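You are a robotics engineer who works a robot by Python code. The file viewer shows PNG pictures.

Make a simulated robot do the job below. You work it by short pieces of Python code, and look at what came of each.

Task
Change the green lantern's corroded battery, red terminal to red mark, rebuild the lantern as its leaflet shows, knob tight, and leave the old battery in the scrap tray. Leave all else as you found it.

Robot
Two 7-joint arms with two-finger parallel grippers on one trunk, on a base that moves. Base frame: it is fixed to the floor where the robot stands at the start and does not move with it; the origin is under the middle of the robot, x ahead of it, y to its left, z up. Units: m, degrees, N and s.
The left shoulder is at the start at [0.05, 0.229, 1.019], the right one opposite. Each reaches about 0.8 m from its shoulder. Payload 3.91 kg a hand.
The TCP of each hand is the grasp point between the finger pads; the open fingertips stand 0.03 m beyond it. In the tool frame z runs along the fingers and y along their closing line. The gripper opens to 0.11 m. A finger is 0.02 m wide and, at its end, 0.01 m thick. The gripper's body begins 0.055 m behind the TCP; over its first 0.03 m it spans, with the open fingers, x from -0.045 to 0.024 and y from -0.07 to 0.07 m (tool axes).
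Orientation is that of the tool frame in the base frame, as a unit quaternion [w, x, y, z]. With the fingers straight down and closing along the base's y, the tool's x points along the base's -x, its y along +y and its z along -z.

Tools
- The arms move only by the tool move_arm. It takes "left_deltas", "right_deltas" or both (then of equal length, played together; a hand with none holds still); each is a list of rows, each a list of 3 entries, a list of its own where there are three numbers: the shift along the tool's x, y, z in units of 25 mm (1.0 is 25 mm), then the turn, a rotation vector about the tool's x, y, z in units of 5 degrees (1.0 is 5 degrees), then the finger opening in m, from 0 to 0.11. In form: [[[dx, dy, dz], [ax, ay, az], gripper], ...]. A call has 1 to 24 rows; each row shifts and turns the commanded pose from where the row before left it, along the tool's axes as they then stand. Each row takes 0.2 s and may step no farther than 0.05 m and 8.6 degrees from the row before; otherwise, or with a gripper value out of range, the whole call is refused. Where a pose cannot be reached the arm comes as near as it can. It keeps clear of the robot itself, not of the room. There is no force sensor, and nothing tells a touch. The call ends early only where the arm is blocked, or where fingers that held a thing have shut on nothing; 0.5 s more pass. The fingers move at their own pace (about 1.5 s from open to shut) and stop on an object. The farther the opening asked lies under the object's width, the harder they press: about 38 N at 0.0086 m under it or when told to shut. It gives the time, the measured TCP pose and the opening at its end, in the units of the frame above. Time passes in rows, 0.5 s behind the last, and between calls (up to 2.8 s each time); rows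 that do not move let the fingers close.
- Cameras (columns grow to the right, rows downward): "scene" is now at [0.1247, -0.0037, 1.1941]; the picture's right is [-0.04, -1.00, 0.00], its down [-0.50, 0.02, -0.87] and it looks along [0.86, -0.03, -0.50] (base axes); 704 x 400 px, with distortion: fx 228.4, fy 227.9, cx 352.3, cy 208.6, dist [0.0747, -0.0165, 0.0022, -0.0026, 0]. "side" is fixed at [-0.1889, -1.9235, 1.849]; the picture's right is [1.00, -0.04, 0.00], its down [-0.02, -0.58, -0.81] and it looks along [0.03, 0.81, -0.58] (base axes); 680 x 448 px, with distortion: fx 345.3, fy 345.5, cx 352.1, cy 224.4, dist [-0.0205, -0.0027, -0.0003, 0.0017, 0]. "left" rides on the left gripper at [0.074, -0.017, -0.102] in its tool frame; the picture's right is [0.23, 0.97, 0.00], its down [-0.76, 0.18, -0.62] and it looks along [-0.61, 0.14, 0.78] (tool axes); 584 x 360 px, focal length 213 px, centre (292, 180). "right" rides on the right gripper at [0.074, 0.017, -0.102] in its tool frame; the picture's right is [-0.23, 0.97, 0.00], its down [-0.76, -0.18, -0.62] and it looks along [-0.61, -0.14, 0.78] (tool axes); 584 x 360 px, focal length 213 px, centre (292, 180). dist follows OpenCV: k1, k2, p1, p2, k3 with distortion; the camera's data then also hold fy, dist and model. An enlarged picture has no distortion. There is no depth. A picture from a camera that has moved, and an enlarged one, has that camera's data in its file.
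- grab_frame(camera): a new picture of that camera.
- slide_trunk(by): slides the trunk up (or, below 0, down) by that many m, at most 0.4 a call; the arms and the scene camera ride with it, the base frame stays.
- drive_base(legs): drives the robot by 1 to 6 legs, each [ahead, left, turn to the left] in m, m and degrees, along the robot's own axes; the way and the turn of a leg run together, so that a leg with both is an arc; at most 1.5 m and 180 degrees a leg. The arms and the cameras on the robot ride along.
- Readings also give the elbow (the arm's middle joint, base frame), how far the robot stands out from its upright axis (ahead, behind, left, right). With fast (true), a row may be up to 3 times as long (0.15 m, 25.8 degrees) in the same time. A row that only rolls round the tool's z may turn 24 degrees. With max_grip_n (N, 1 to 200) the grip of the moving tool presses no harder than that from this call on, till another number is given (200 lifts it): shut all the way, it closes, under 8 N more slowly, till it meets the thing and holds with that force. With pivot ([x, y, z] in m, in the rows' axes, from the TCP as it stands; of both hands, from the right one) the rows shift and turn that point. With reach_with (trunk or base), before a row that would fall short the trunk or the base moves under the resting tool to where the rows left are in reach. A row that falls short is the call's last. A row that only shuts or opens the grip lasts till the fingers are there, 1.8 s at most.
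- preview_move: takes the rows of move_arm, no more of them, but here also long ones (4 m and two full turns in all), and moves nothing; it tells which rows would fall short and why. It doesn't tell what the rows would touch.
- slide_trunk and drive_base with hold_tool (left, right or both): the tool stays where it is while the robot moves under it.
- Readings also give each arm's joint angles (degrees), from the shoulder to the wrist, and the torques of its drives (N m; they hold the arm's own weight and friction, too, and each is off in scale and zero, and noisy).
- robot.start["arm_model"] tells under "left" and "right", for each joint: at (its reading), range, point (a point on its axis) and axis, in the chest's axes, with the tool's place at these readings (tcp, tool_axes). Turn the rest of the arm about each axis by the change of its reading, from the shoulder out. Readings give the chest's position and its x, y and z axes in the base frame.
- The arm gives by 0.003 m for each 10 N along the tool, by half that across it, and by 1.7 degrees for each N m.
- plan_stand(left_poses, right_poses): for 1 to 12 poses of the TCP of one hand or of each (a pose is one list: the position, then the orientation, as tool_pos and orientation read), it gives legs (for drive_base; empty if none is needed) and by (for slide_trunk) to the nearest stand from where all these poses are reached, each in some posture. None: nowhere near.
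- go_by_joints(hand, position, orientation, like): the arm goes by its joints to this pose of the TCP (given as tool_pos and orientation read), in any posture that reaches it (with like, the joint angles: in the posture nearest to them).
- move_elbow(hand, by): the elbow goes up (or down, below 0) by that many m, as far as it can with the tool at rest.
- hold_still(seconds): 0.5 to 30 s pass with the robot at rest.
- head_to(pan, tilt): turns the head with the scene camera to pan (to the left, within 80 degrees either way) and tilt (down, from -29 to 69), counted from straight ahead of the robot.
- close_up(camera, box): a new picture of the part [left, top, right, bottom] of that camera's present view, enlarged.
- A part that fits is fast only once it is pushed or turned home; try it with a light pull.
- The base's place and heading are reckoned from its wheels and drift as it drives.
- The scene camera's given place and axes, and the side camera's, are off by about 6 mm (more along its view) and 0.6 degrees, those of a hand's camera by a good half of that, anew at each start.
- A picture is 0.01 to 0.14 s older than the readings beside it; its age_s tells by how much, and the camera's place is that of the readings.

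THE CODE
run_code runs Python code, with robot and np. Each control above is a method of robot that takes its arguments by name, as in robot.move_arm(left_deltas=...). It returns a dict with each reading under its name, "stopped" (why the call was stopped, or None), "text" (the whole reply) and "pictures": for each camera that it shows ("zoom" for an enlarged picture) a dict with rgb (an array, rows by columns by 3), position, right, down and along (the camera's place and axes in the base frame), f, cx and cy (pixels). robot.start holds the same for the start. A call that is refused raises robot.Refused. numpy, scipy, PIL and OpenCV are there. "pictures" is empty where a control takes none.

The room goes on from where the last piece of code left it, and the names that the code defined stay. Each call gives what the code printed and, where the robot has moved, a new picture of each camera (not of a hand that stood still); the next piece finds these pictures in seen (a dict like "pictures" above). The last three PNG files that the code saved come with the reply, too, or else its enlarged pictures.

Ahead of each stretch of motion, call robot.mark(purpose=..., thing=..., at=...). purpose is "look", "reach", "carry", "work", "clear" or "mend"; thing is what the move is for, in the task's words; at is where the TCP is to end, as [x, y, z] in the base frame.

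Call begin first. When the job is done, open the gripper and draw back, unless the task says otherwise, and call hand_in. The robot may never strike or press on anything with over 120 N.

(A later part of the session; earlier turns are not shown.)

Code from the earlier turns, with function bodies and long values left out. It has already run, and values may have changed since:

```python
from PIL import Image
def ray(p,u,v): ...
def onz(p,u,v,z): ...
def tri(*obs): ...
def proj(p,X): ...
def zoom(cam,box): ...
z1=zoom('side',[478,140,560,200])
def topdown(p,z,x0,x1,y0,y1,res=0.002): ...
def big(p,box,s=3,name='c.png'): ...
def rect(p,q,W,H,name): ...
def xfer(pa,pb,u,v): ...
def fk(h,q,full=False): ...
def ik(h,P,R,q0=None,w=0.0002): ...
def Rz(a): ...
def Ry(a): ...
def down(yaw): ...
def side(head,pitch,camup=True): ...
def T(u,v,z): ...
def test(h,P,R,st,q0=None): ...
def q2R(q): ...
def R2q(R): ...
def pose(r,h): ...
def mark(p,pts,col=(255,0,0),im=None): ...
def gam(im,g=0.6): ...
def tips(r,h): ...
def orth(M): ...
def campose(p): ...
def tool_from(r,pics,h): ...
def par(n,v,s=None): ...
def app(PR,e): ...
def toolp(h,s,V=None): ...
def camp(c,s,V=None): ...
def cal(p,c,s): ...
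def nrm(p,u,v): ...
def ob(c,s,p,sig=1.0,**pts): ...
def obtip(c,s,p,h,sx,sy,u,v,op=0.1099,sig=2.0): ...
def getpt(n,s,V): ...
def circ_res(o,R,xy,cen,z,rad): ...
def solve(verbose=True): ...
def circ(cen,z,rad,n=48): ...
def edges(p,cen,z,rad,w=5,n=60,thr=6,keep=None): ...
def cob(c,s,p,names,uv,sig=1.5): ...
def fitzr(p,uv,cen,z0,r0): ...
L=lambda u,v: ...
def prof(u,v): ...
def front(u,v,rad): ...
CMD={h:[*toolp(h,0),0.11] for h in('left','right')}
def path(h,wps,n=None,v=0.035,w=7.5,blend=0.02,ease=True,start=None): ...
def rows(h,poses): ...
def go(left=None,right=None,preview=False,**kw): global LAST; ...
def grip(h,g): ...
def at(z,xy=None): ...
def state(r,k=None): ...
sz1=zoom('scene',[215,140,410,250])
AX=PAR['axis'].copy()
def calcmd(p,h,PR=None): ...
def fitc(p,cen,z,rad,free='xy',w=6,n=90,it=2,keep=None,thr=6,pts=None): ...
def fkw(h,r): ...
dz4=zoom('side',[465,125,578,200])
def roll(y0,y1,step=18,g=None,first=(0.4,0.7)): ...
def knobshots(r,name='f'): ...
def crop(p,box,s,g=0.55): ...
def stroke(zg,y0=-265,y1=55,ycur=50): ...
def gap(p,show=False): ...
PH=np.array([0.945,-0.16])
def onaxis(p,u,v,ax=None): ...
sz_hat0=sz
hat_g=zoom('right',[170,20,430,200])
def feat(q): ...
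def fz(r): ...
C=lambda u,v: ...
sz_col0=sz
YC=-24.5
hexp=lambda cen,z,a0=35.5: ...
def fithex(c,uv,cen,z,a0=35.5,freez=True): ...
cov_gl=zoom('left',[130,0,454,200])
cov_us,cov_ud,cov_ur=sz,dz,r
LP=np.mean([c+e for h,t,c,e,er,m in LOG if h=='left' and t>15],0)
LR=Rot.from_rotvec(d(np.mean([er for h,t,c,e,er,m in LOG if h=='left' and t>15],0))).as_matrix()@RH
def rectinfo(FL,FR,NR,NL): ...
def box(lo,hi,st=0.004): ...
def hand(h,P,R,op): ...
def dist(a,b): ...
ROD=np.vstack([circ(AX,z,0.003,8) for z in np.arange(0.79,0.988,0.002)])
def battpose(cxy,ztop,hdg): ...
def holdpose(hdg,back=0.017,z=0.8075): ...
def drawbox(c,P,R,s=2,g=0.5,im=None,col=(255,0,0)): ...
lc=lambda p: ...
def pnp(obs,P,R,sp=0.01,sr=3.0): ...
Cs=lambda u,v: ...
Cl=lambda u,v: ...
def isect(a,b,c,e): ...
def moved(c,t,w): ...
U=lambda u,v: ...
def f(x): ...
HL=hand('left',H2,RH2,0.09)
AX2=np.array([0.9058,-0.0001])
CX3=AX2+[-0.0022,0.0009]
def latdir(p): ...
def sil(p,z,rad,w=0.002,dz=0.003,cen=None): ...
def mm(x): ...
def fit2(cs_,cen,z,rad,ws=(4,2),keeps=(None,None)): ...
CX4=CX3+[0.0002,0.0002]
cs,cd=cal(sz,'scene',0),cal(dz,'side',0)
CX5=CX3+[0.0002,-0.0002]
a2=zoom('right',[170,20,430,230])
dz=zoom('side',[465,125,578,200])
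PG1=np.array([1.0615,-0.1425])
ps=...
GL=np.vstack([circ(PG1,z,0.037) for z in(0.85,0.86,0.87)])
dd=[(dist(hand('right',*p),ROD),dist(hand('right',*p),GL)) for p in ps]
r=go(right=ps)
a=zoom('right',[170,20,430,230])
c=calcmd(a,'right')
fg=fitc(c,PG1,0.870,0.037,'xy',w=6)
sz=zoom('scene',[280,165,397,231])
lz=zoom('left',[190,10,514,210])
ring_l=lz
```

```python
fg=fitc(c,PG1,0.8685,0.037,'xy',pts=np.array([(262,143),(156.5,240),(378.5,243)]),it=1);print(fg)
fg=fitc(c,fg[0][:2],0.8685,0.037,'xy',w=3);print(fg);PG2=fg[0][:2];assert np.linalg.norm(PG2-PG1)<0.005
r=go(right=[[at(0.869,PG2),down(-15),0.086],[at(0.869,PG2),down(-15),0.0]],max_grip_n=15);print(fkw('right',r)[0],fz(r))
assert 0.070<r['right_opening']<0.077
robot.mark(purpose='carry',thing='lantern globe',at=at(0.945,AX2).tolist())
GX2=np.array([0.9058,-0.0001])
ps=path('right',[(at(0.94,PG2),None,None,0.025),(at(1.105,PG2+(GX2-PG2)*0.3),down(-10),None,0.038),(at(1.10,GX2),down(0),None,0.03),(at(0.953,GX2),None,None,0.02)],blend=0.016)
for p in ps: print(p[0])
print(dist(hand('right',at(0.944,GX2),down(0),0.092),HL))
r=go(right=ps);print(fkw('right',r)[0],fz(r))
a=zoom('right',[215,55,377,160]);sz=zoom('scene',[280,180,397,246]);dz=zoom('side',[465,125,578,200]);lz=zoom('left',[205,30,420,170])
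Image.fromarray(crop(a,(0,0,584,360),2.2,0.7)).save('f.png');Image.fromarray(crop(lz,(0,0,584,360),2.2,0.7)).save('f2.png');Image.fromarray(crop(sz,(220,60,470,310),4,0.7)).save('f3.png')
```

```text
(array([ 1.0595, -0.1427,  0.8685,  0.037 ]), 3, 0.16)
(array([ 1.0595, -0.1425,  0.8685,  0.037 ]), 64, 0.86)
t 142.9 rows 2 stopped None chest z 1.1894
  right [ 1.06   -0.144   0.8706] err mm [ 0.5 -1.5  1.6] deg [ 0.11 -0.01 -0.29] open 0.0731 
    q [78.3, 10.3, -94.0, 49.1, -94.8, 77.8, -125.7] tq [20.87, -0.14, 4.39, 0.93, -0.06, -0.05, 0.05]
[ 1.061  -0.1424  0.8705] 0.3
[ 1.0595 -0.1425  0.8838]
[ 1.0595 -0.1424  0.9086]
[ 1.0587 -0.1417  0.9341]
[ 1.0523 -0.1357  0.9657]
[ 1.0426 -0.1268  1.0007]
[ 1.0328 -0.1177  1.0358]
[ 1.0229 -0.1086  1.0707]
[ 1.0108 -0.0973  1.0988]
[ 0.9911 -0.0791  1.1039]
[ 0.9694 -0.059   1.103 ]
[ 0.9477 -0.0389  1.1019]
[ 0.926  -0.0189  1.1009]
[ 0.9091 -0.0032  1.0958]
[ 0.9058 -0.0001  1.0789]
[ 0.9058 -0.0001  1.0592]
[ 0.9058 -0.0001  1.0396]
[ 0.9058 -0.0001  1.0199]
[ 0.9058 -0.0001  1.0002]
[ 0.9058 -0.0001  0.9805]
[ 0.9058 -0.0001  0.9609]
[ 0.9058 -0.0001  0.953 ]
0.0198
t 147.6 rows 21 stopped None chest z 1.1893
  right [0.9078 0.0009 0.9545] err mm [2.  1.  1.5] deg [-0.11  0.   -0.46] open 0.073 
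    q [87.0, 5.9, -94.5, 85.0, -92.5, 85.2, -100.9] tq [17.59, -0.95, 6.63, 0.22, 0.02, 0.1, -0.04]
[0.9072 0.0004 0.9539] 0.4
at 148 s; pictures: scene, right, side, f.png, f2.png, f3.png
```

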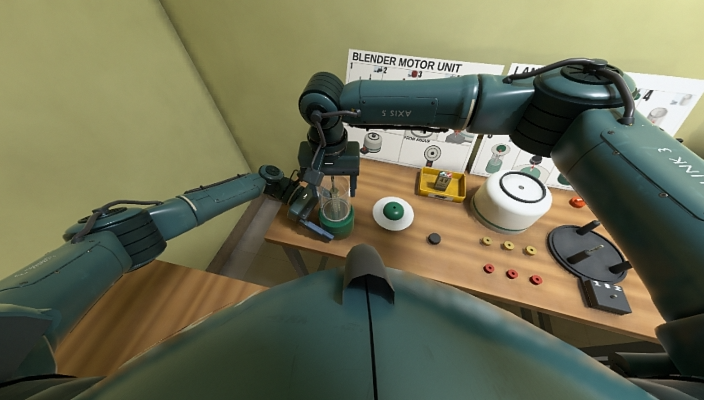

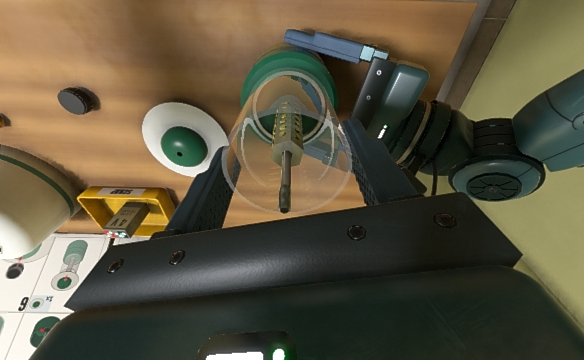

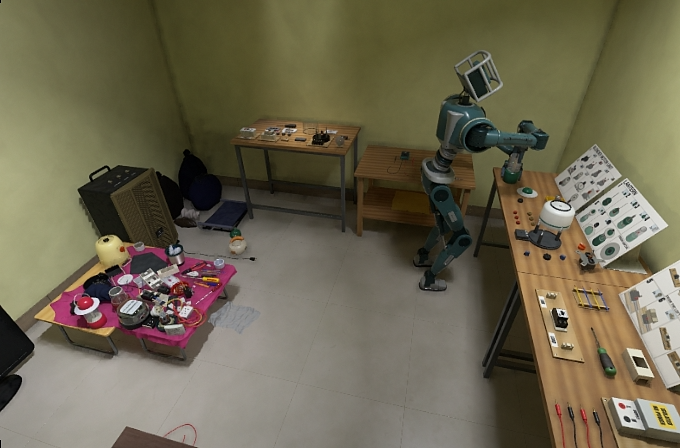

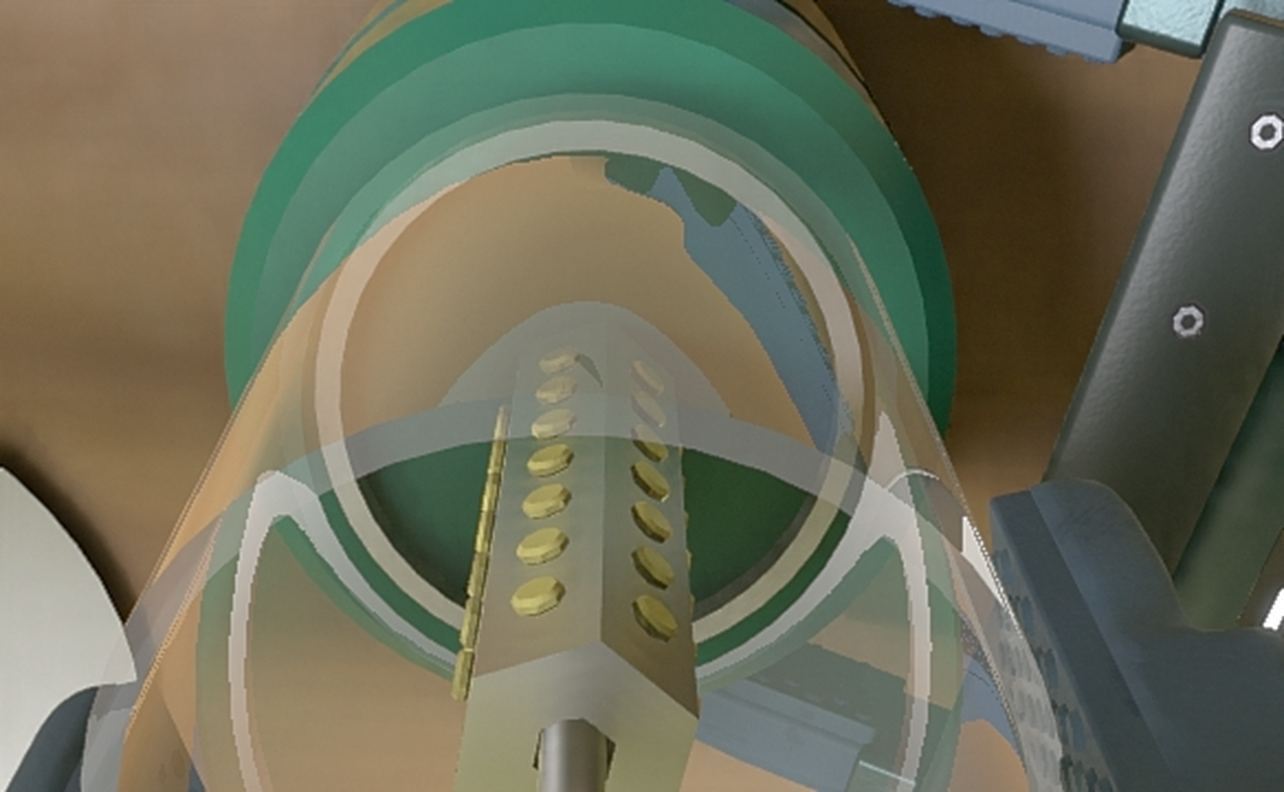

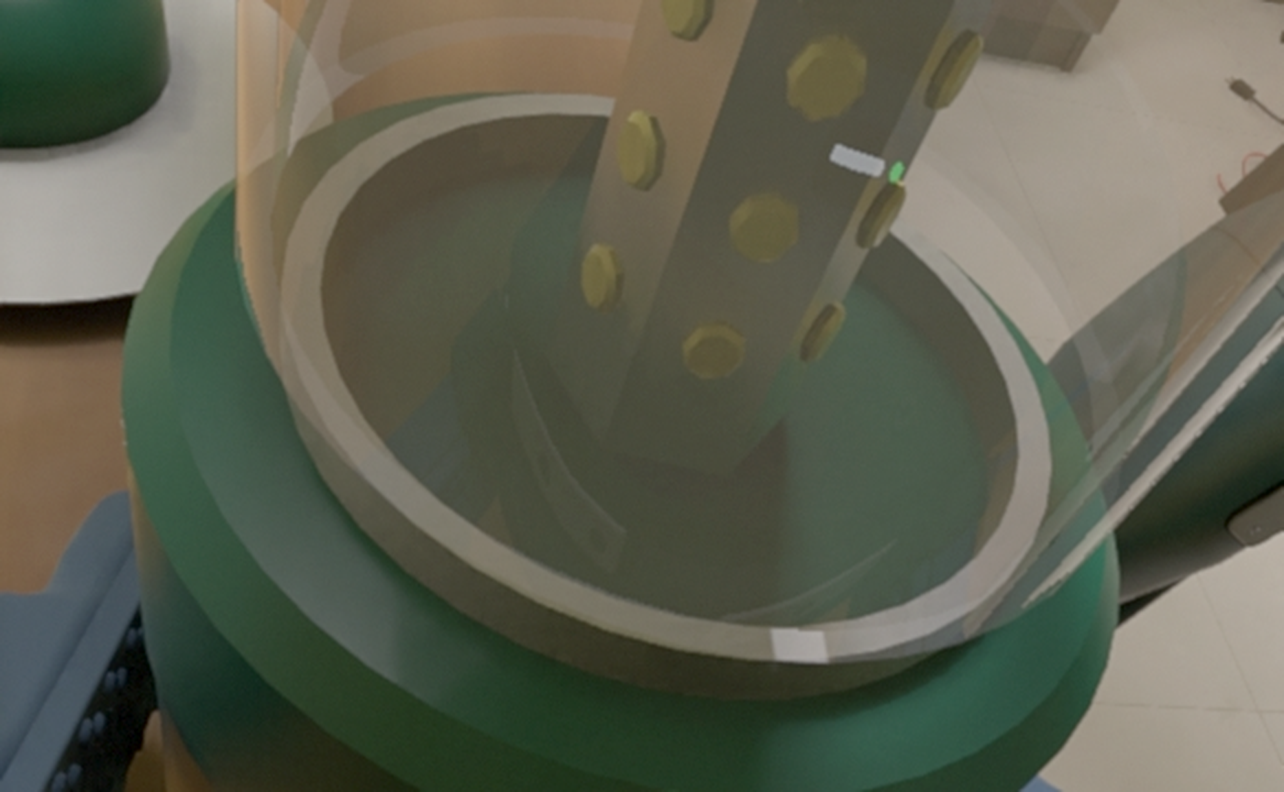

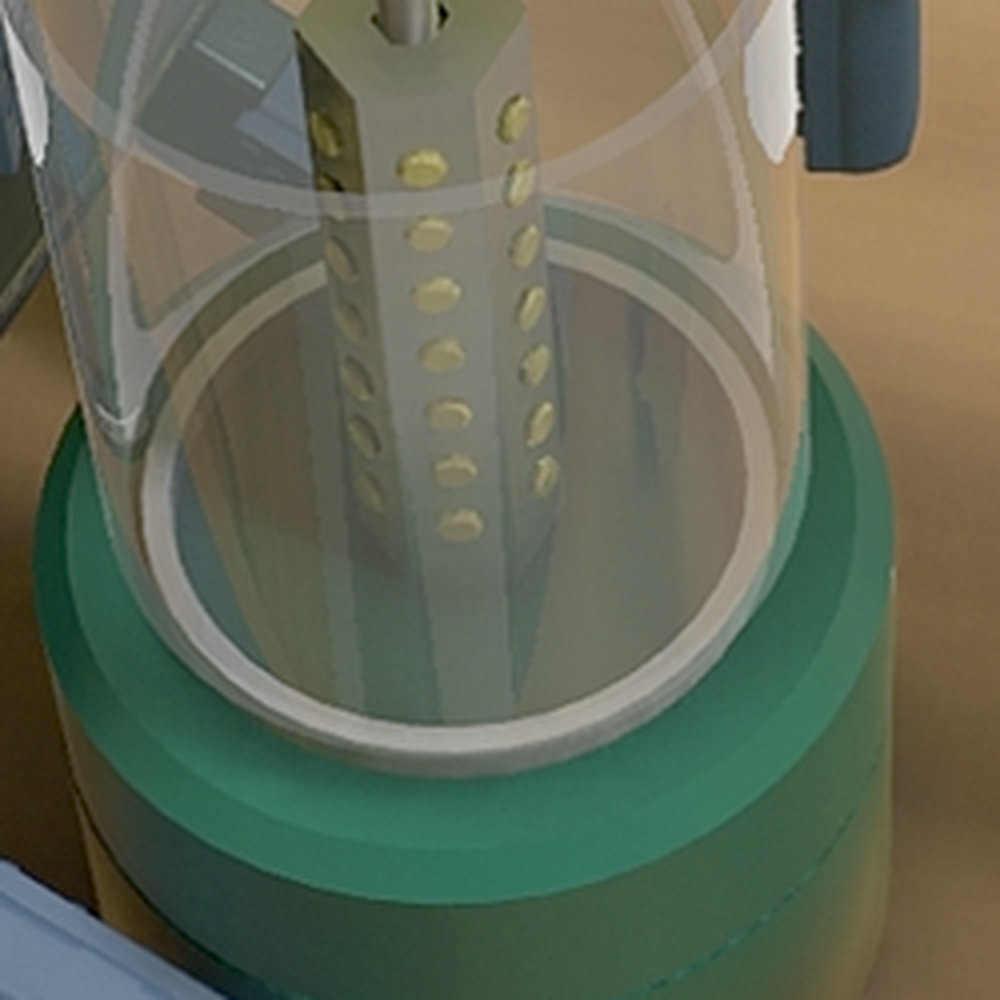

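```python
cs,cd,cl,c=cal(sz,'scene',0),cal(dz,'side',0),lc(lz),calcmd(a,'right')
for n,q in(('scene',cs),('side',cd),('left',cl)): print(n,latdir(q),'globe',[mm(sil(q,z,0.037*(1.09 if n=='left' else 1),0.003,0.002)) for z in(0.872,0.885,0.9)],'cover',[mm(sil(q,z,0.046*(1.16 if n=='left' else 1),0.003)) for z in(0.835,0.845)])
rg=fitc(c,AX2,0.8597,0.0333,'xy',pts=np.array([(590,120),(315,385),(863,385),(400,192),(778,190)])/2.2,it=1);print(rg)
gb=fitc(c,AX2,0.8640,0.037,'xy',pts=np.array([(590,93),(450,127),(368,190),(730,127),(812,190)])/2.2,it=1);print(gb,mm(gb[0][:2]-rg[0][:2]))
rl=fitc(cl,AX2,0.8605,0.0333,'xy',w=3);print(rl,fitc(cl,AX2,0.865,0.037,'xyz',pts=np.array([(238,255),(270,360),(1050,596),(800,658),(560,582),(400,483)])/2.2,it=1))
```

```text
scene [-0.1152  0.9933] globe [[-0.05, 37.15], [0.3, 36.85], [0.43, 36.88]] cover [[0.08, 46.12], [-0.1, 46.15]]
side [-0.8689  0.495 ] globe [[-0.2, 36.8], [-0.27, 36.97], [-0.07, 37.07]] cover [[0.75, 47.15], [2.0, 46.4]]
left [ 0.7799 -0.6259] globe [[1.5, 40.83], [-3.0, 40.33], [-3.0, 40.33]] cover [[1.1, 52.11], [-2.17, 52.54]]
(array([0.9051, 0.0003, 0.8597, 0.0333]), 5, 0.44)
(array([0.9057, 0.0004, 0.864 , 0.037 ]), 5, 0.67) [0.62, 0.03]
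(array([0.9063, 0.    , 0.8605, 0.0333]), 35, 0.75) (array([ 0.9068, -0.0001,  0.8673,  0.037 ]), 6, 0.57)
at 148 s; pictures: none, as the robot has not moved
```

```python
GX3=GX2+[-0.0006,-0.0001]
r=go(right=[[at(z,GX3),down(0),0.0] for z in(0.951,0.947,0.9435,0.941)]);print(fkw('right',r)[0],fz(r))
sz=zoom('scene',[280,180,397,246]);lz=zoom('left',[205,30,420,170])
Image.fromarray(crop(lz,(0,0,584,360),1.8,0.7)).save('f2.png');Image.fromarray(crop(sz,(220,60,470,310),3,0.7)).save('f3.png')
```

```text
t 148.5 rows 4 stopped None chest z 1.1894
  right [0.9049 0.0013 0.9451] err mm [-0.3  1.5  4.1] deg [ 0.11  0.   -0.34] open 0.073 
    q [86.1, 5.9, -95.1, 84.8, -93.4, 84.2, -101.0] tq [14.05, -0.5, 4.91, 0.2, -0.13, -0.56, 0.0]
[0.9076 0.0006 0.9445] 9.6
at 149 s; pictures: scene, right, side, f2.png, f3.png
```

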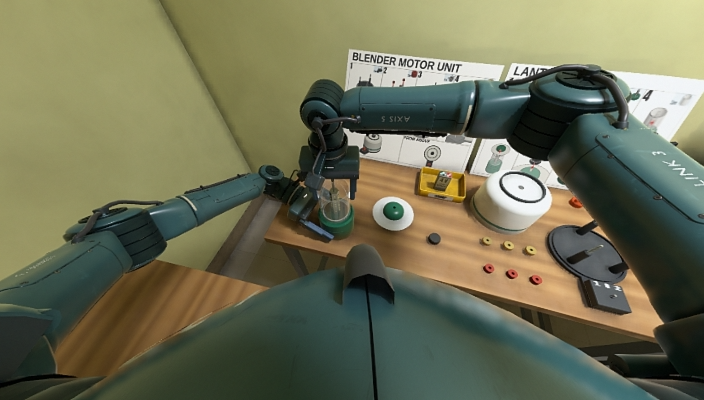

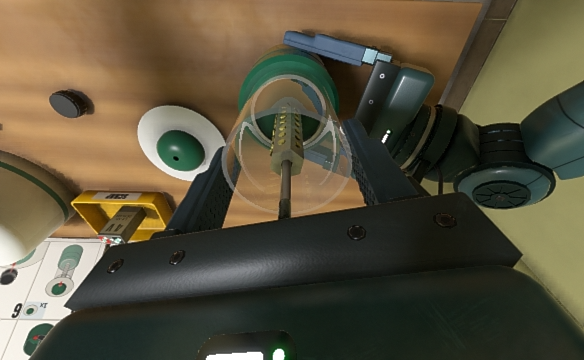

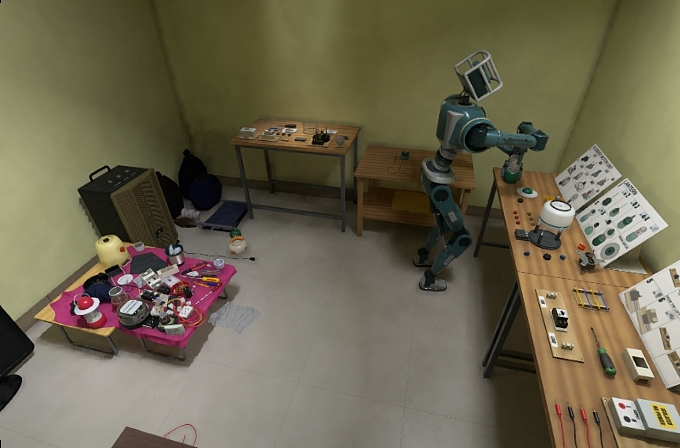

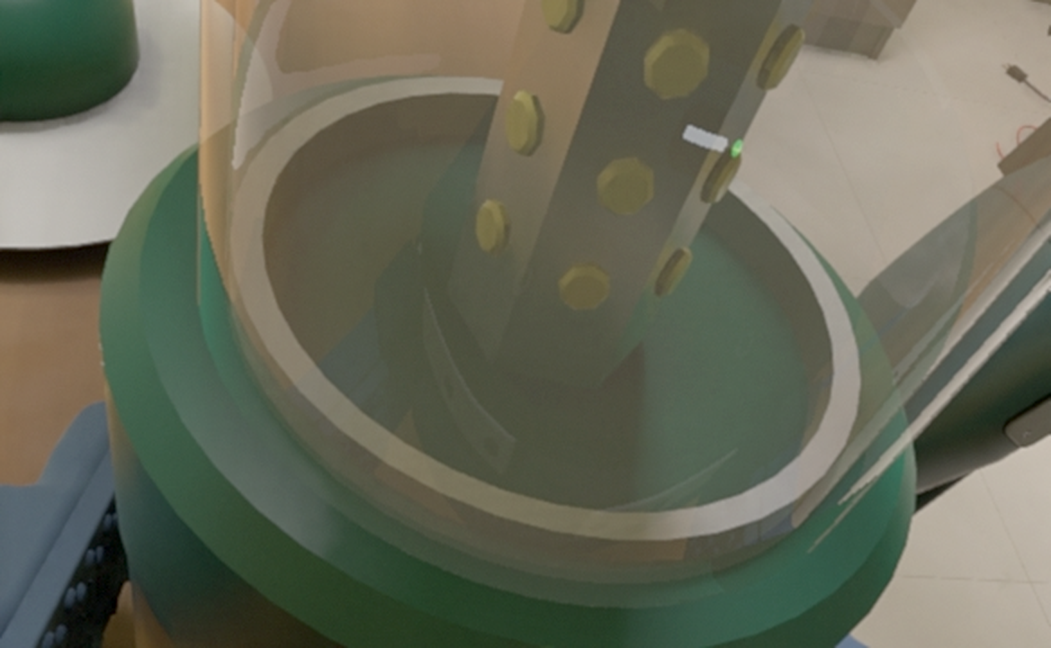

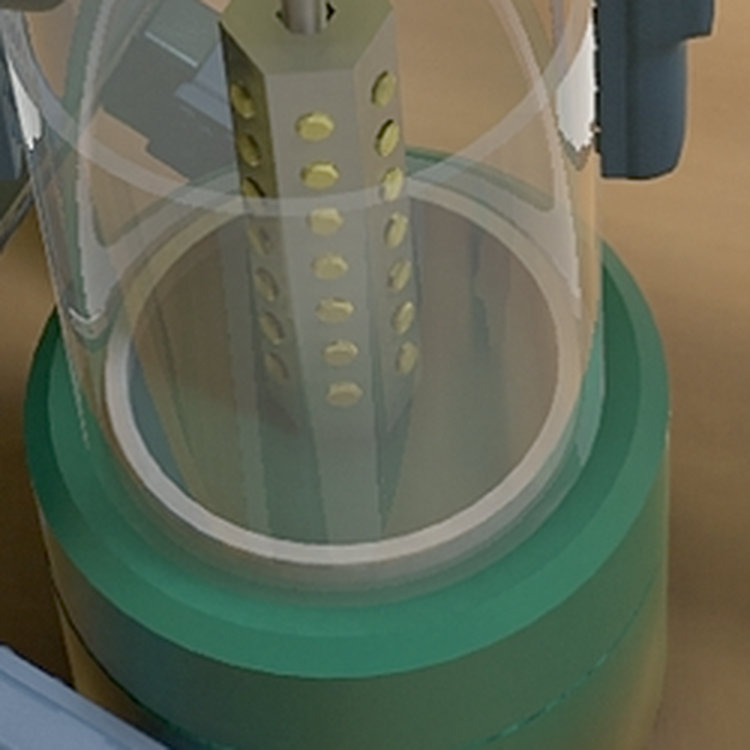

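```python
fh=fitc(cal(zoom('scene',[335,180,452,246]),'scene',0),[0.9467,-0.16],0.786,0.0589,'xy',w=4);print(fh);PH1=fh[0][:2]-[0.0008,0]
assert np.linalg.norm(PH1-PH)<0.004
robot.mark(purpose='clear',thing='lantern globe',at=at(1.04,AX2).tolist())
r=go(right=[[at(0.9435,GX3),down(0),0.0],[at(0.9435,GX3),down(0),0.093]])
robot.mark(purpose='reach',thing='lantern hat',at=at(0.823,PH1).tolist())
ps=path('right',[(at(1.05,GX3),None,0.093,0.028),(at(1.04,AX2+(PH1-AX2)*0.85),None,0.08,0.034),(at(0.885,PH1),None,0.078,0.038),(at(0.823,PH1),None,0.078,0.019)],blend=0.016)
GL=np.vstack([circ(AX2,z,0.037) for z in np.arange(0.86,0.946,0.012)])
dd=[(dist(hand('right',*p),ROD),dist(hand('right',*p),GL)) for p in ps];print(dd);assert np.min(dd)>0.007
r=go(right=ps);print(fkw('right',r)[0],fz(r))
a=zoom('right',[170,20,430,200]);fh=fitc(calcmd(a,'right'),PH1,0.785,0.0589,'xyz',w=10,it=3);print(fh,PH1)
sz=zoom('scene',[280,165,397,231]);rod_s=sz;rod_d2=zoom('side',[465,125,578,200])
Image.fromarray(np.hstack([crop(p,(190,30,470,397),2.2,0.7) for p in(sz_col0,sz)])).save('f2.png')
```

```text
(array([ 0.9462, -0.1598,  0.786 ,  0.0589]), 90, 0.18)
t 149.2 rows 2 stopped None chest z 1.1892
  right [0.905  0.0002 0.9447] err mm [-0.2  0.4  1.2] deg [ 0.11  0.   -0.34] open 0.0935 
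    q [86.0, 6.0, -95.2, 85.1, -93.5, 84.1, -100.8] tq [17.74, -0.97, 6.05, 0.27, 0.0, 0.06, -0.02]
[(0.0286, 0.0094), (0.0429, 0.0156), (0.0429, 0.0403), (0.0478, 0.0647), (0.0392, 0.0739), (0.0302, 0.0735), (0.0389, 0.0699), (0.0655, 0.0724), (0.0847, 0.073), (0.0872, 0.0617), (0.0801, 0.0604), (0.0815, 0.058), (0.0862, 0.053), (0.0872, 0.0541), (0.0873, 0.0541), (0.0873, 0.0541), (0.0873, 0.0541)]
t 153.0 rows 17 stopped None chest z 1.1893
  right [ 0.944  -0.1592  0.8252] err mm [-1.4  0.6  2.2] deg [ 0.11  0.11 -0.34] open 0.0793 
    q [73.5, 27.2, -98.4, 85.6, -103.7, 73.3, -118.9] tq [17.36, 0.11, 5.37, 1.14, -0.1, -0.11, 0.02]
[ 0.9454 -0.1586  0.8246] 0.5
(array([ 0.9471, -0.1606,  0.7846,  0.0589]), 66, 0.19) [ 0.9454 -0.1598]
at 153 s; pictures: scene, right, side, f2.png
```

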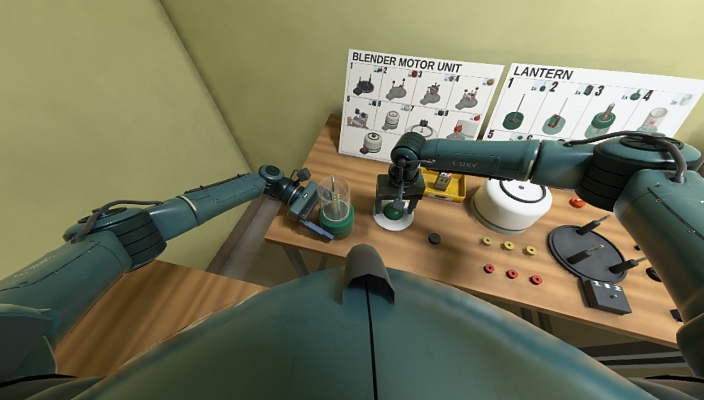

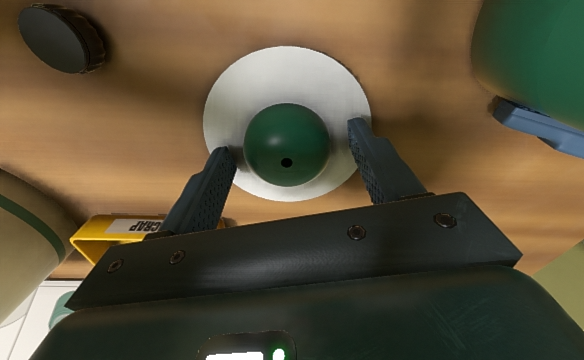

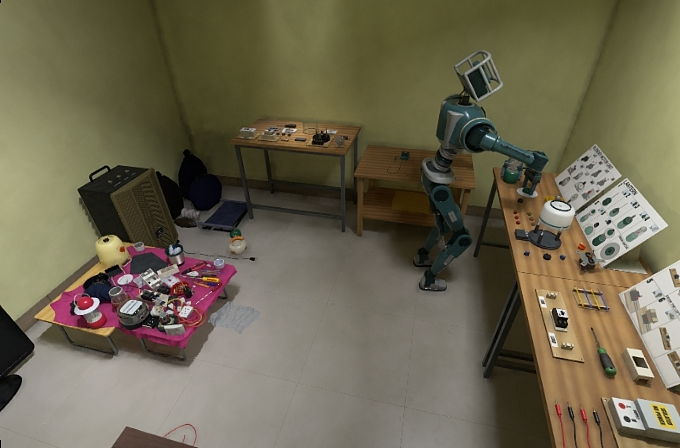

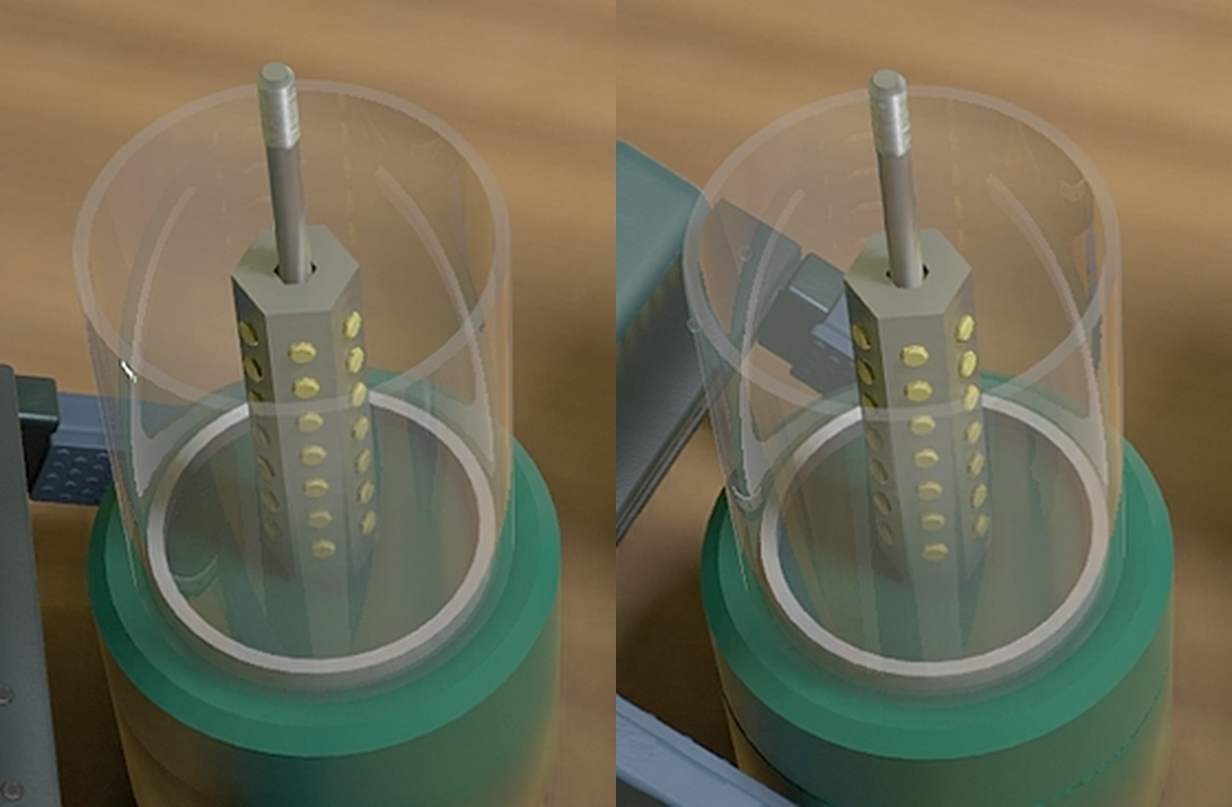

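```python
PH2=fh[0][:2]-[0.0003,0]
r=go(right=[[at(0.822,PH2),down(0),0.07],[at(0.822,PH2),down(0),0.0]],max_grip_n=20);print(fkw('right',r)[0],fz(r))
assert 0.054<r['right_opening']<0.061
robot.mark(purpose='carry',thing='lantern hat',at=at(0.983,AX2).tolist())
HX=np.array([0.9050,-0.0004])
ps=path('right',[(at(0.88,PH2),None,None,0.025),(at(1.05,PH2+(HX-PH2)*0.2),None,None,0.038),(at(1.058,HX),None,None,0.028),(at(1.033,HX),None,None,0.012)],blend=0.014)
for p in ps: print(p[0])
r=go(right=ps);print(fkw('right',r)[0],fz(r))
def hatmeas(zt):
    a=zoom('right',[170,20,430,200]);sz=zoom('scene',[270,140,400,225]);dz=zoom('side',[465,125,578,200]);cs,cd=cal(sz,'scene',0),cal(dz,'side',0)
    h=fitc(calcmd(a,'right'),CMD['right'][0][:2],zt-0.0372,0.0589,'xyz',w=10,it=3);print('in hand',mm(h[0][:3]-CMD['right'][0]),h[1:])
    print('scene',fitc(cs,AX2,zt-0.0365,0.0589,'xyz',w=6,it=3),'both',fit2((cs,cd),AX2,zt-0.0365,0.0589,(6,3)))
    return a,sz,dz
a,sz,dz=hatmeas(1.033)
print('ref seated',fit2((cal(sz_hat0,'scene',0),cal(dz4,'side',0)),AX,0.9465,0.0589,(6,3)),fit2((cal(sz1,'scene',0),cal(z1,'side',0)),AX,0.9465,0.0589,(6,3)))
cd=cal(dz,'side',0);print('rod side',[mm(sil(cd,z,0.003,0.0015)) for z in(0.955,0.96,0.965)],'rod scene',[mm(sil(cal(rod_s,'scene',0),z,0.003)) for z in(0.955,0.965,0.98)])
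print('old rod side',[mm(sil(cal(cov_ud,'side',0),z,0.003,0.0012,cen=AX)) for z in(0.92,0.94,0.96,0.98)],'scene',[mm(sil(cal(sz_col0,'scene',0),z,0.003,cen=AX)) for z in(0.955,0.965,0.98)])
Image.fromarray(crop(dz,(150,50,450,400),2.2)).save('f3.png');Image.fromarray(gam(sz['rgb'])).save('f2.png')
```

```text
t 154.4 rows 2 stopped None chest z 1.1893
  right [ 0.9462 -0.1602  0.8231] err mm [-0.6  0.4  1.1] deg [ 0.11  0.11 -0.34] open 0.0565 
    q [73.3, 27.2, -98.4, 85.0, -103.7, 73.1, -119.5] tq [17.49, -0.1, 5.82, 1.25, -0.01, -0.04, -0.01]
[ 0.9471 -0.1606  0.8224] 0.3
[ 0.9468 -0.1606  0.8368]
[ 0.9468 -0.1605  0.8614]
[ 0.9462 -0.1584  0.8896]
[ 0.9445 -0.1521  0.9252]
[ 0.9428 -0.1452  0.9616]
[ 0.941  -0.1383  0.9981]
[ 0.939  -0.1308  1.0334]
[ 0.9344 -0.1131  1.0504]
[ 0.9276 -0.0869  1.0526]
[ 0.9207 -0.0605  1.0542]
[ 0.9138 -0.034   1.0559]
[ 0.9073 -0.0092  1.0567]
[ 0.905  -0.0006  1.0494]
[ 0.905  -0.0004  1.0377]
[ 0.905  -0.0004  1.033 ]
t 157.7 rows 15 stopped None chest z 1.1881
  right [ 0.9088 -0.0008  1.0353] err mm [ 3.8 -0.4  2.3] deg [ 0.    0.11 -0.34] open 0.0565 
    q [93.6, 6.2, -88.0, 85.0, -86.4, 92.7, -101.4] tq [18.04, -0.18, 6.29, 0.14, -0.1, -0.07, -0.01]
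[0.9086 0.     1.0344] -0.6
in hand [-0.12, 0.1, -36.75] (63, 0.14)
scene (array([ 0.9068, -0.0005,  0.9984,  0.0589]), 81, 0.19) both (array([ 0.9072, -0.0005,  0.998 ]), np.float64(0.2))
ref seated (array([ 0.9068, -0.0006,  0.9468]), np.float64(0.35)) (array([ 0.9064, -0.001 ,  0.9464]), np.float64(0.19))
rod side [[0.47, 2.88], [-0.53, 2.03], [0.32, 2.92]] rod scene [[0.12, 2.73], [0.15, 2.75], [0.15, 2.95]]
old rod side [[0.47, 2.73], [0.6, 2.45], [0.65, 2.5], [0.22, 2.73]] scene [[0.07, 2.68], [0.07, 2.68], [0.72, 2.33]]
at 158 s; pictures: scene, right, side, f3.png, f2.png
```

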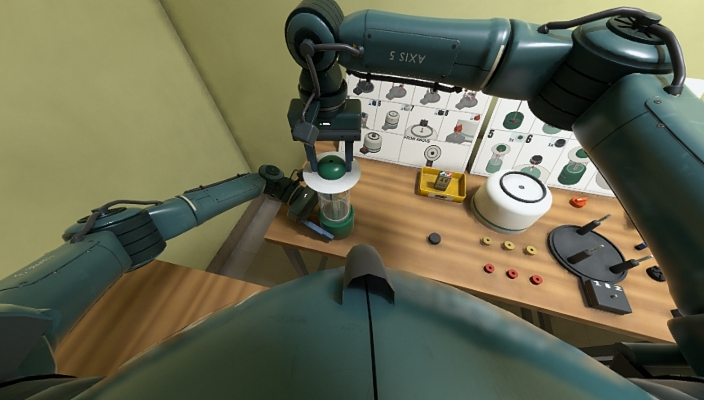

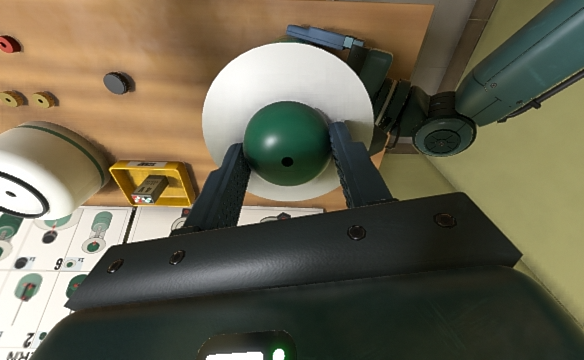

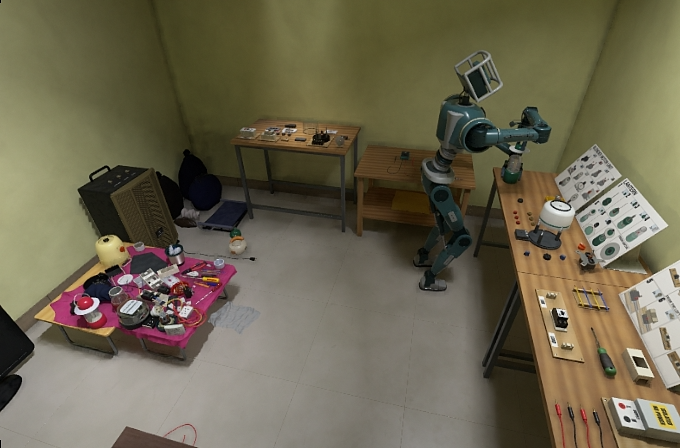

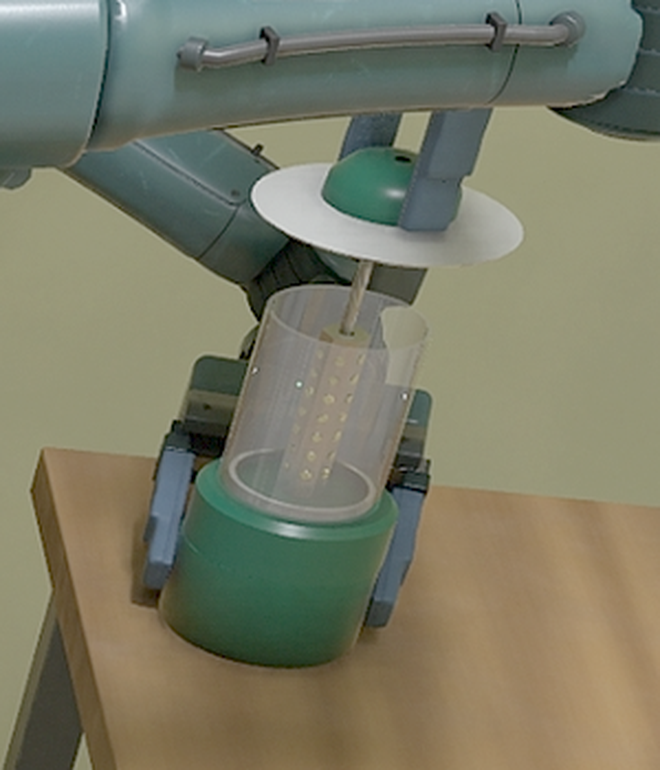

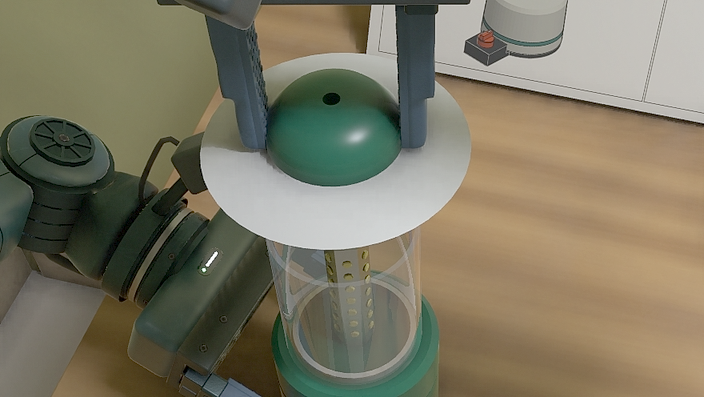

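```python
HX2=HX+[-0.0014,0.0003]
r=go(right=[[at(z,HX2),down(0),0.0] for z in(1.031,1.027,1.022,1.017)]);print(fkw('right',r)[0],fz(r))
a,sz,dz=hatmeas(1.017)
```

```text
t 158.9 rows 4 stopped None chest z 1.1881
  right [0.9049 0.002  1.0187] err mm [1.3 2.1 1.7] deg [ 0.    0.11 -0.34] open 0.0565 
    q [92.2, 6.2, -89.1, 85.9, -87.7, 91.3, -100.7] tq [17.3, 0.11, 6.38, 0.5, 0.05, -0.09, -0.01]
[0.9052 0.0014 1.0187] 1.1
in hand [-0.12, 0.09, -36.75] (64, 0.16)
scene (array([0.9037, 0.0008, 0.9827, 0.0589]), 79, 0.17) both (array([0.9041, 0.0008, 0.9822]), np.float64(0.2))
at 159 s; pictures: scene, right, side, 275_zoom.png, 276_zoom.png, 277_zoom.png
```

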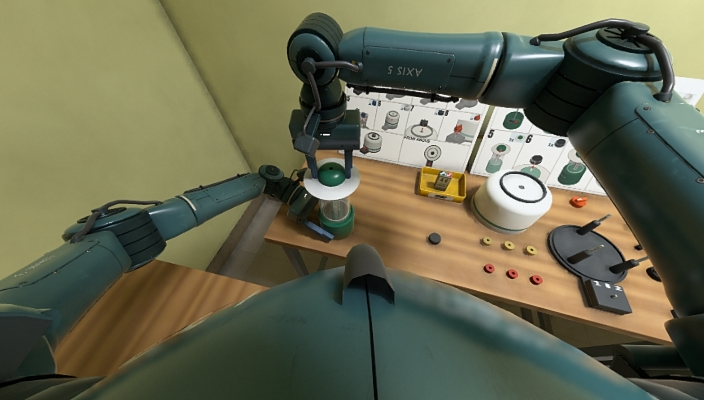

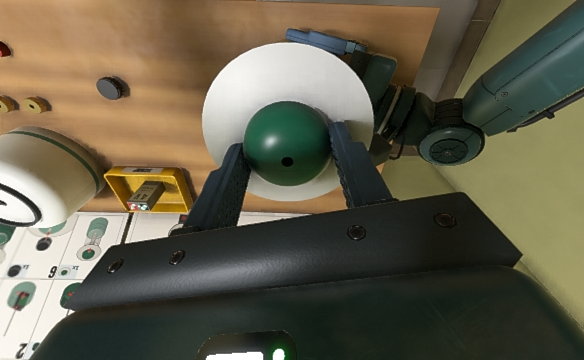

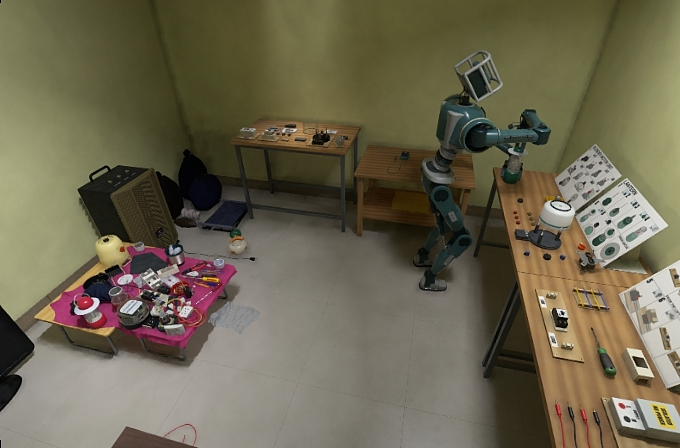

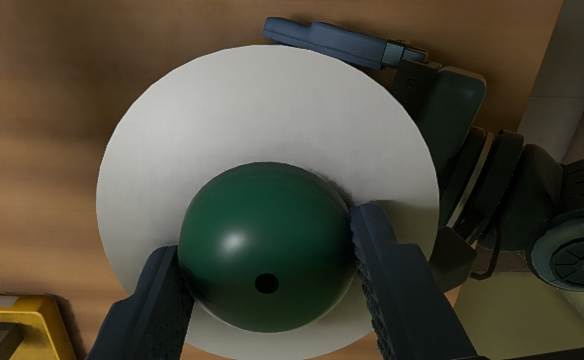

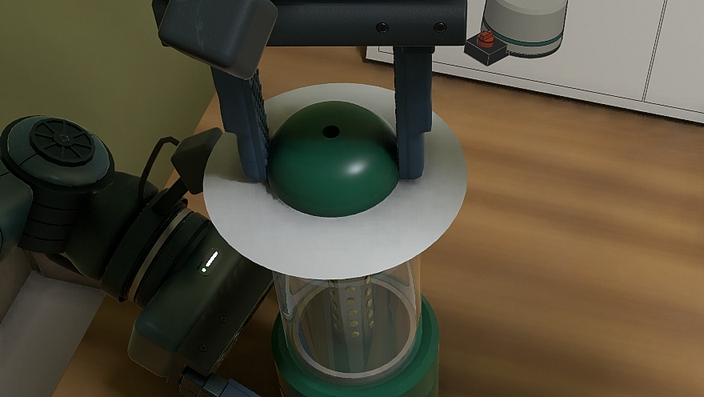

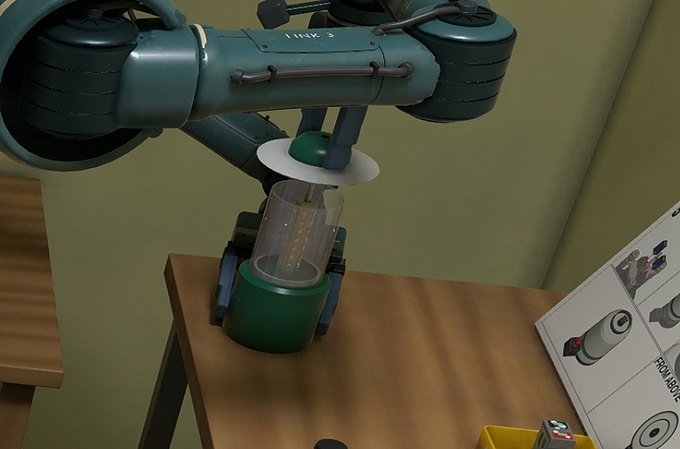

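```python
print('rod/cover',fitc(lc(zoom('left',[190,10,514,210])),AX2,0.851,0.046,'xy',w=3),fitc(lc(ring_l),AX2,0.851,0.046,'xy',w=3))
HX3=HX2+[0.0014,-0.0007]
r=go(right=[[at(z,HX3),down(0),0.0] for z in(1.0168,1.015,1.012)]);print(fkw('right',r)[0],fz(r))
a,sz,dz=hatmeas(1.012)
Image.fromarray(gam(sz['rgb'])).save('f2.png')
```

```text
rod/cover (array([ 0.906 , -0.0001,  0.851 ,  0.046 ]), 38, 1.05) (array([ 0.9064, -0.0006,  0.851 ,  0.046 ]), 50, 0.27)
t 159.9 rows 3 stopped None chest z 1.1881
  right [ 0.9071 -0.0003  1.014 ] err mm [2.1 0.5 2. ] deg [ 0.    0.11 -0.34] open 0.0565 
    q [91.8, 6.4, -89.4, 85.7, -88.1, 90.9, -101.1] tq [17.41, -0.18, 6.15, 0.26, -0.11, -0.13, 0.02]
[ 0.9075 -0.0001  1.0144] 1.0
in hand [-0.12, 0.09, -36.76] (63, 0.16)
scene (array([ 0.9054, -0.0006,  0.978 ,  0.0589]), 79, 0.15) both (array([ 0.9057, -0.0006,  0.9776]), np.float64(0.2))
at 160 s; pictures: scene, right, side, f2.png
```

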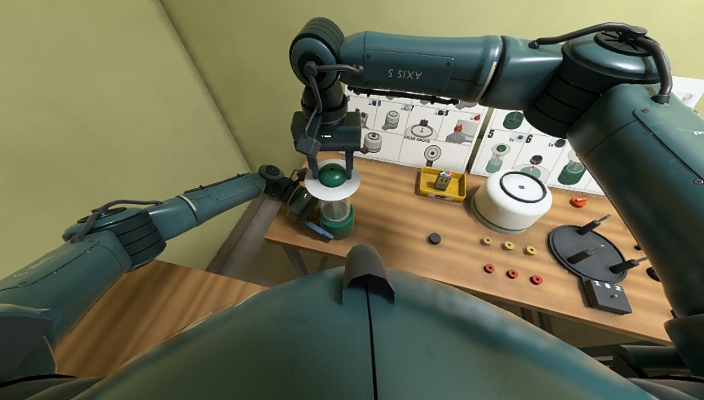

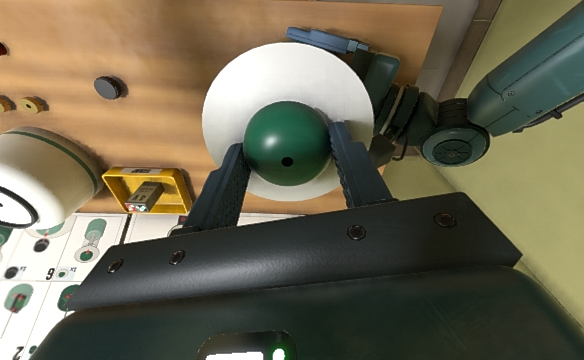

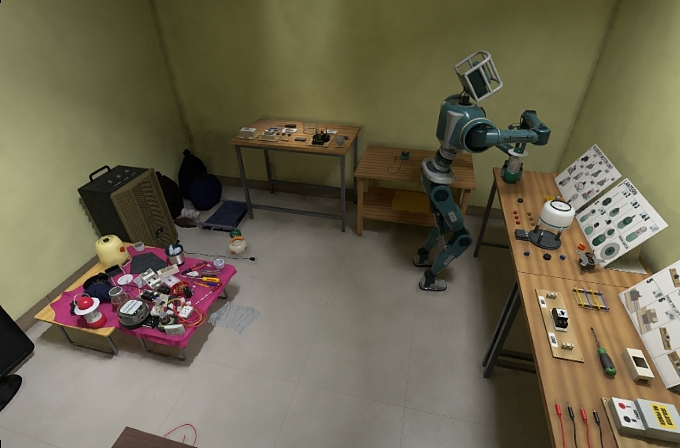

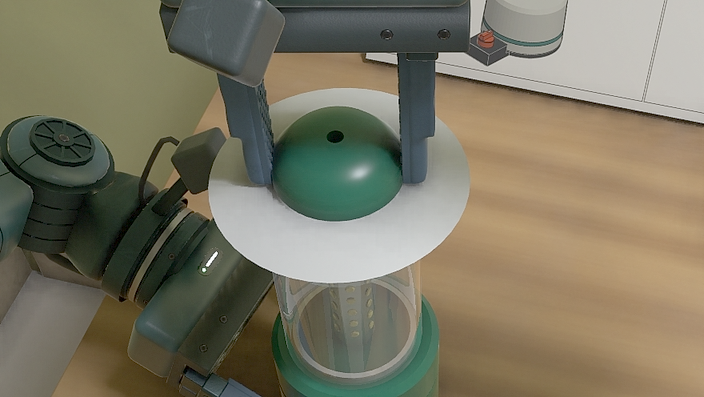

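```python
HX4=HX3+[0.0001,0.0002]
r=go(right=[[at(z,HX4),down(0),0.0] for z in(1.008,1.003)]);print(fkw('right',r)[0],fz(r))
a,sz,dz=hatmeas(1.003);x=fit2((cal(sz,'scene',0),cal(dz,'side',0)),AX2,0.968,0.0589,(6,3))[0]
assert fz(r)<5 and np.linalg.norm(x[:2]-AX2)<0.0009
r=go(right=[[at(z,HX4),down(0),0.0] for z in(0.999,0.995,0.990)]);print(fkw('right',r)[0],fz(r))
a,sz,dz=hatmeas(0.990)
Image.fromarray(gam(sz['rgb'])).save('f2.png');Image.fromarray(gam(a['rgb'])).save('f.png')
```

```text
t 160.5 rows 2 stopped None chest z 1.1881
  right [ 0.9068 -0.0012  1.0029] err mm [ 1.7 -0.6 -0.1] deg [ 0.11  0.23 -0.34] open 0.0565 
    q [90.9, 6.4, -90.1, 85.6, -88.8, 90.0, -101.3] tq [18.03, -0.29, 6.39, 0.03, -0.21, -0.12, 0.0]
[0.9078 0.     1.0045] -0.6
in hand [-0.12, 0.09, -36.74] (63, 0.15)
scene (array([ 0.9063, -0.0005,  0.9676,  0.0589]), 80, 0.15) both (array([ 0.9064, -0.0005,  0.9675]), np.float64(0.17))
t 161.5 rows 3 stopped None chest z 1.1881
  right [0.9055 0.0006 0.9928] err mm [0.4 1.2 2.8] deg [ 0.11  0.23 -0.34] open 0.0565 
    q [89.7, 6.5, -91.0, 85.8, -89.9, 88.9, -101.1] tq [18.01, 0.02, 6.34, 0.3, -0.26, 0.08, 0.06]
[ 0.9072 -0.0005  0.9914] -0.6
in hand [-0.12, 0.09, -36.76] (62, 0.17)
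scene (array([ 0.9057, -0.0013,  0.9553,  0.0589]), 79, 0.15) both (array([ 0.9059, -0.0013,  0.955 ]), np.float64(0.17))
at 162 s; pictures: scene, right, side, f2.png, f.png
```

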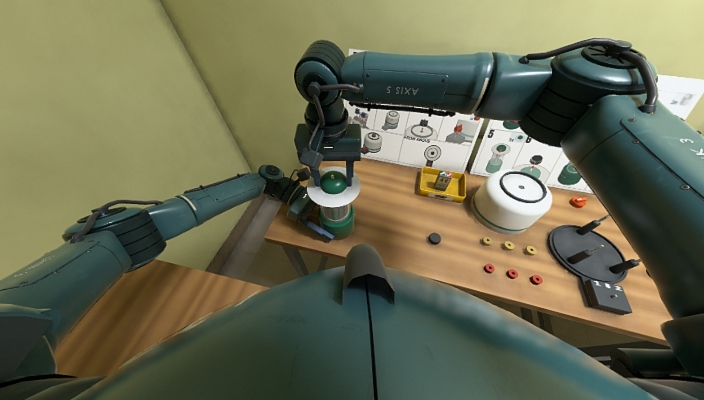

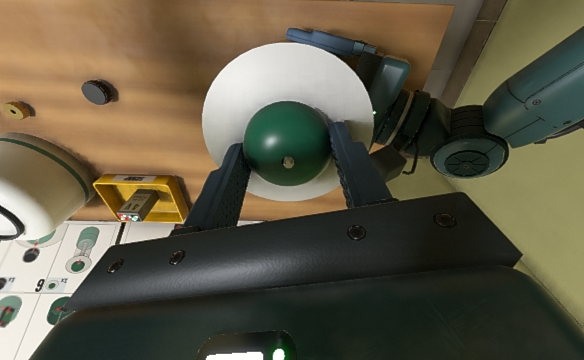

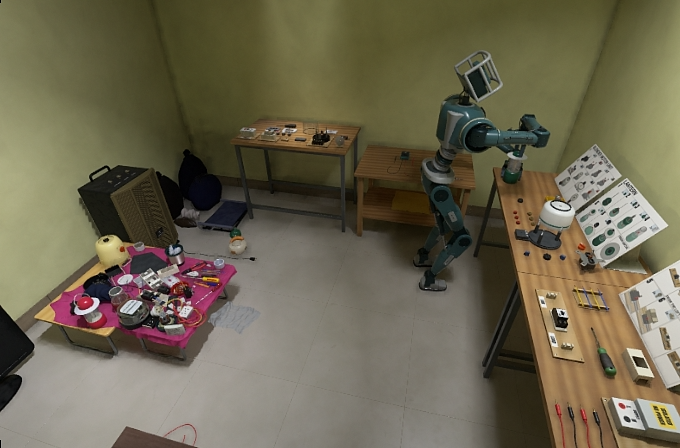

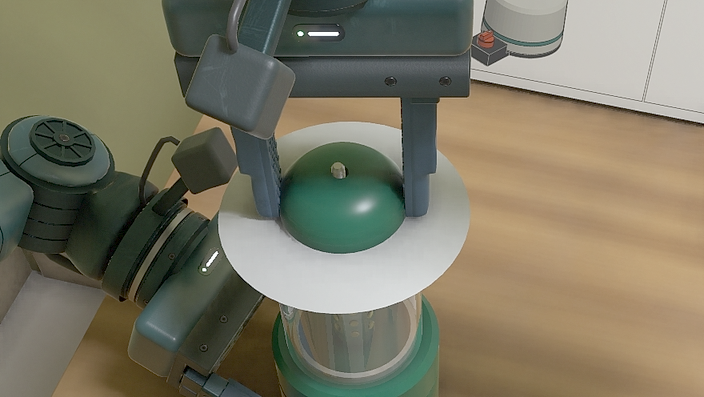

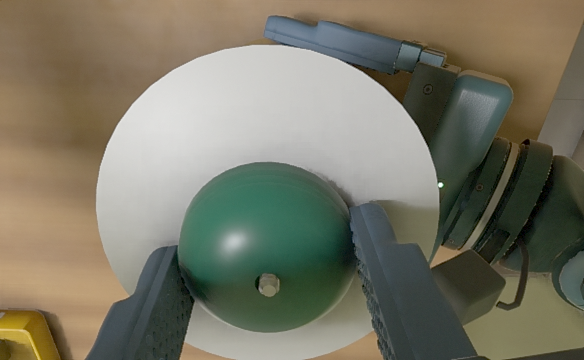

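```python
HX5=HX4+[-0.0001,0.0008]
r=go(right=[[at(z,HX5),down(0),0.0] for z in(0.989,0.986,0.982,0.979)]);print(fkw('right',r)[0],fz(r))
a,sz,dz=hatmeas(0.982)
Image.fromarray(gam(sz['rgb'])).save('f2.png');Image.fromarray(np.hstack([gam(hat_g['rgb']),gam(a['rgb'])])).save('f.png');Image.fromarray(np.hstack([crop(p,(230,120,400,300),4) for p in(dz4,dz)])).save('f3.png')
```

```text
t 162.5 rows 4 stopped None chest z 1.1882
  right [0.905  0.0006 0.9822] err mm [0.  0.4 3.2] deg [ 0.11  0.11 -0.34] open 0.0565 
    q [89.0, 6.3, -91.7, 85.7, -90.7, 88.1, -101.0] tq [14.48, -0.63, 4.98, 0.13, -0.1, -0.34, -0.12]
[0.9071 0.0004 0.9829] 8.6
in hand [-0.11, 0.09, -36.74] (63, 0.18)
scene (array([0.9051, 0.0002, 0.9468, 0.0589]), 80, 0.18) both (array([0.9053, 0.0002, 0.9466]), np.float64(0.19))
at 163 s; pictures: scene, right, side, f2.png, f.png, f3.png
```

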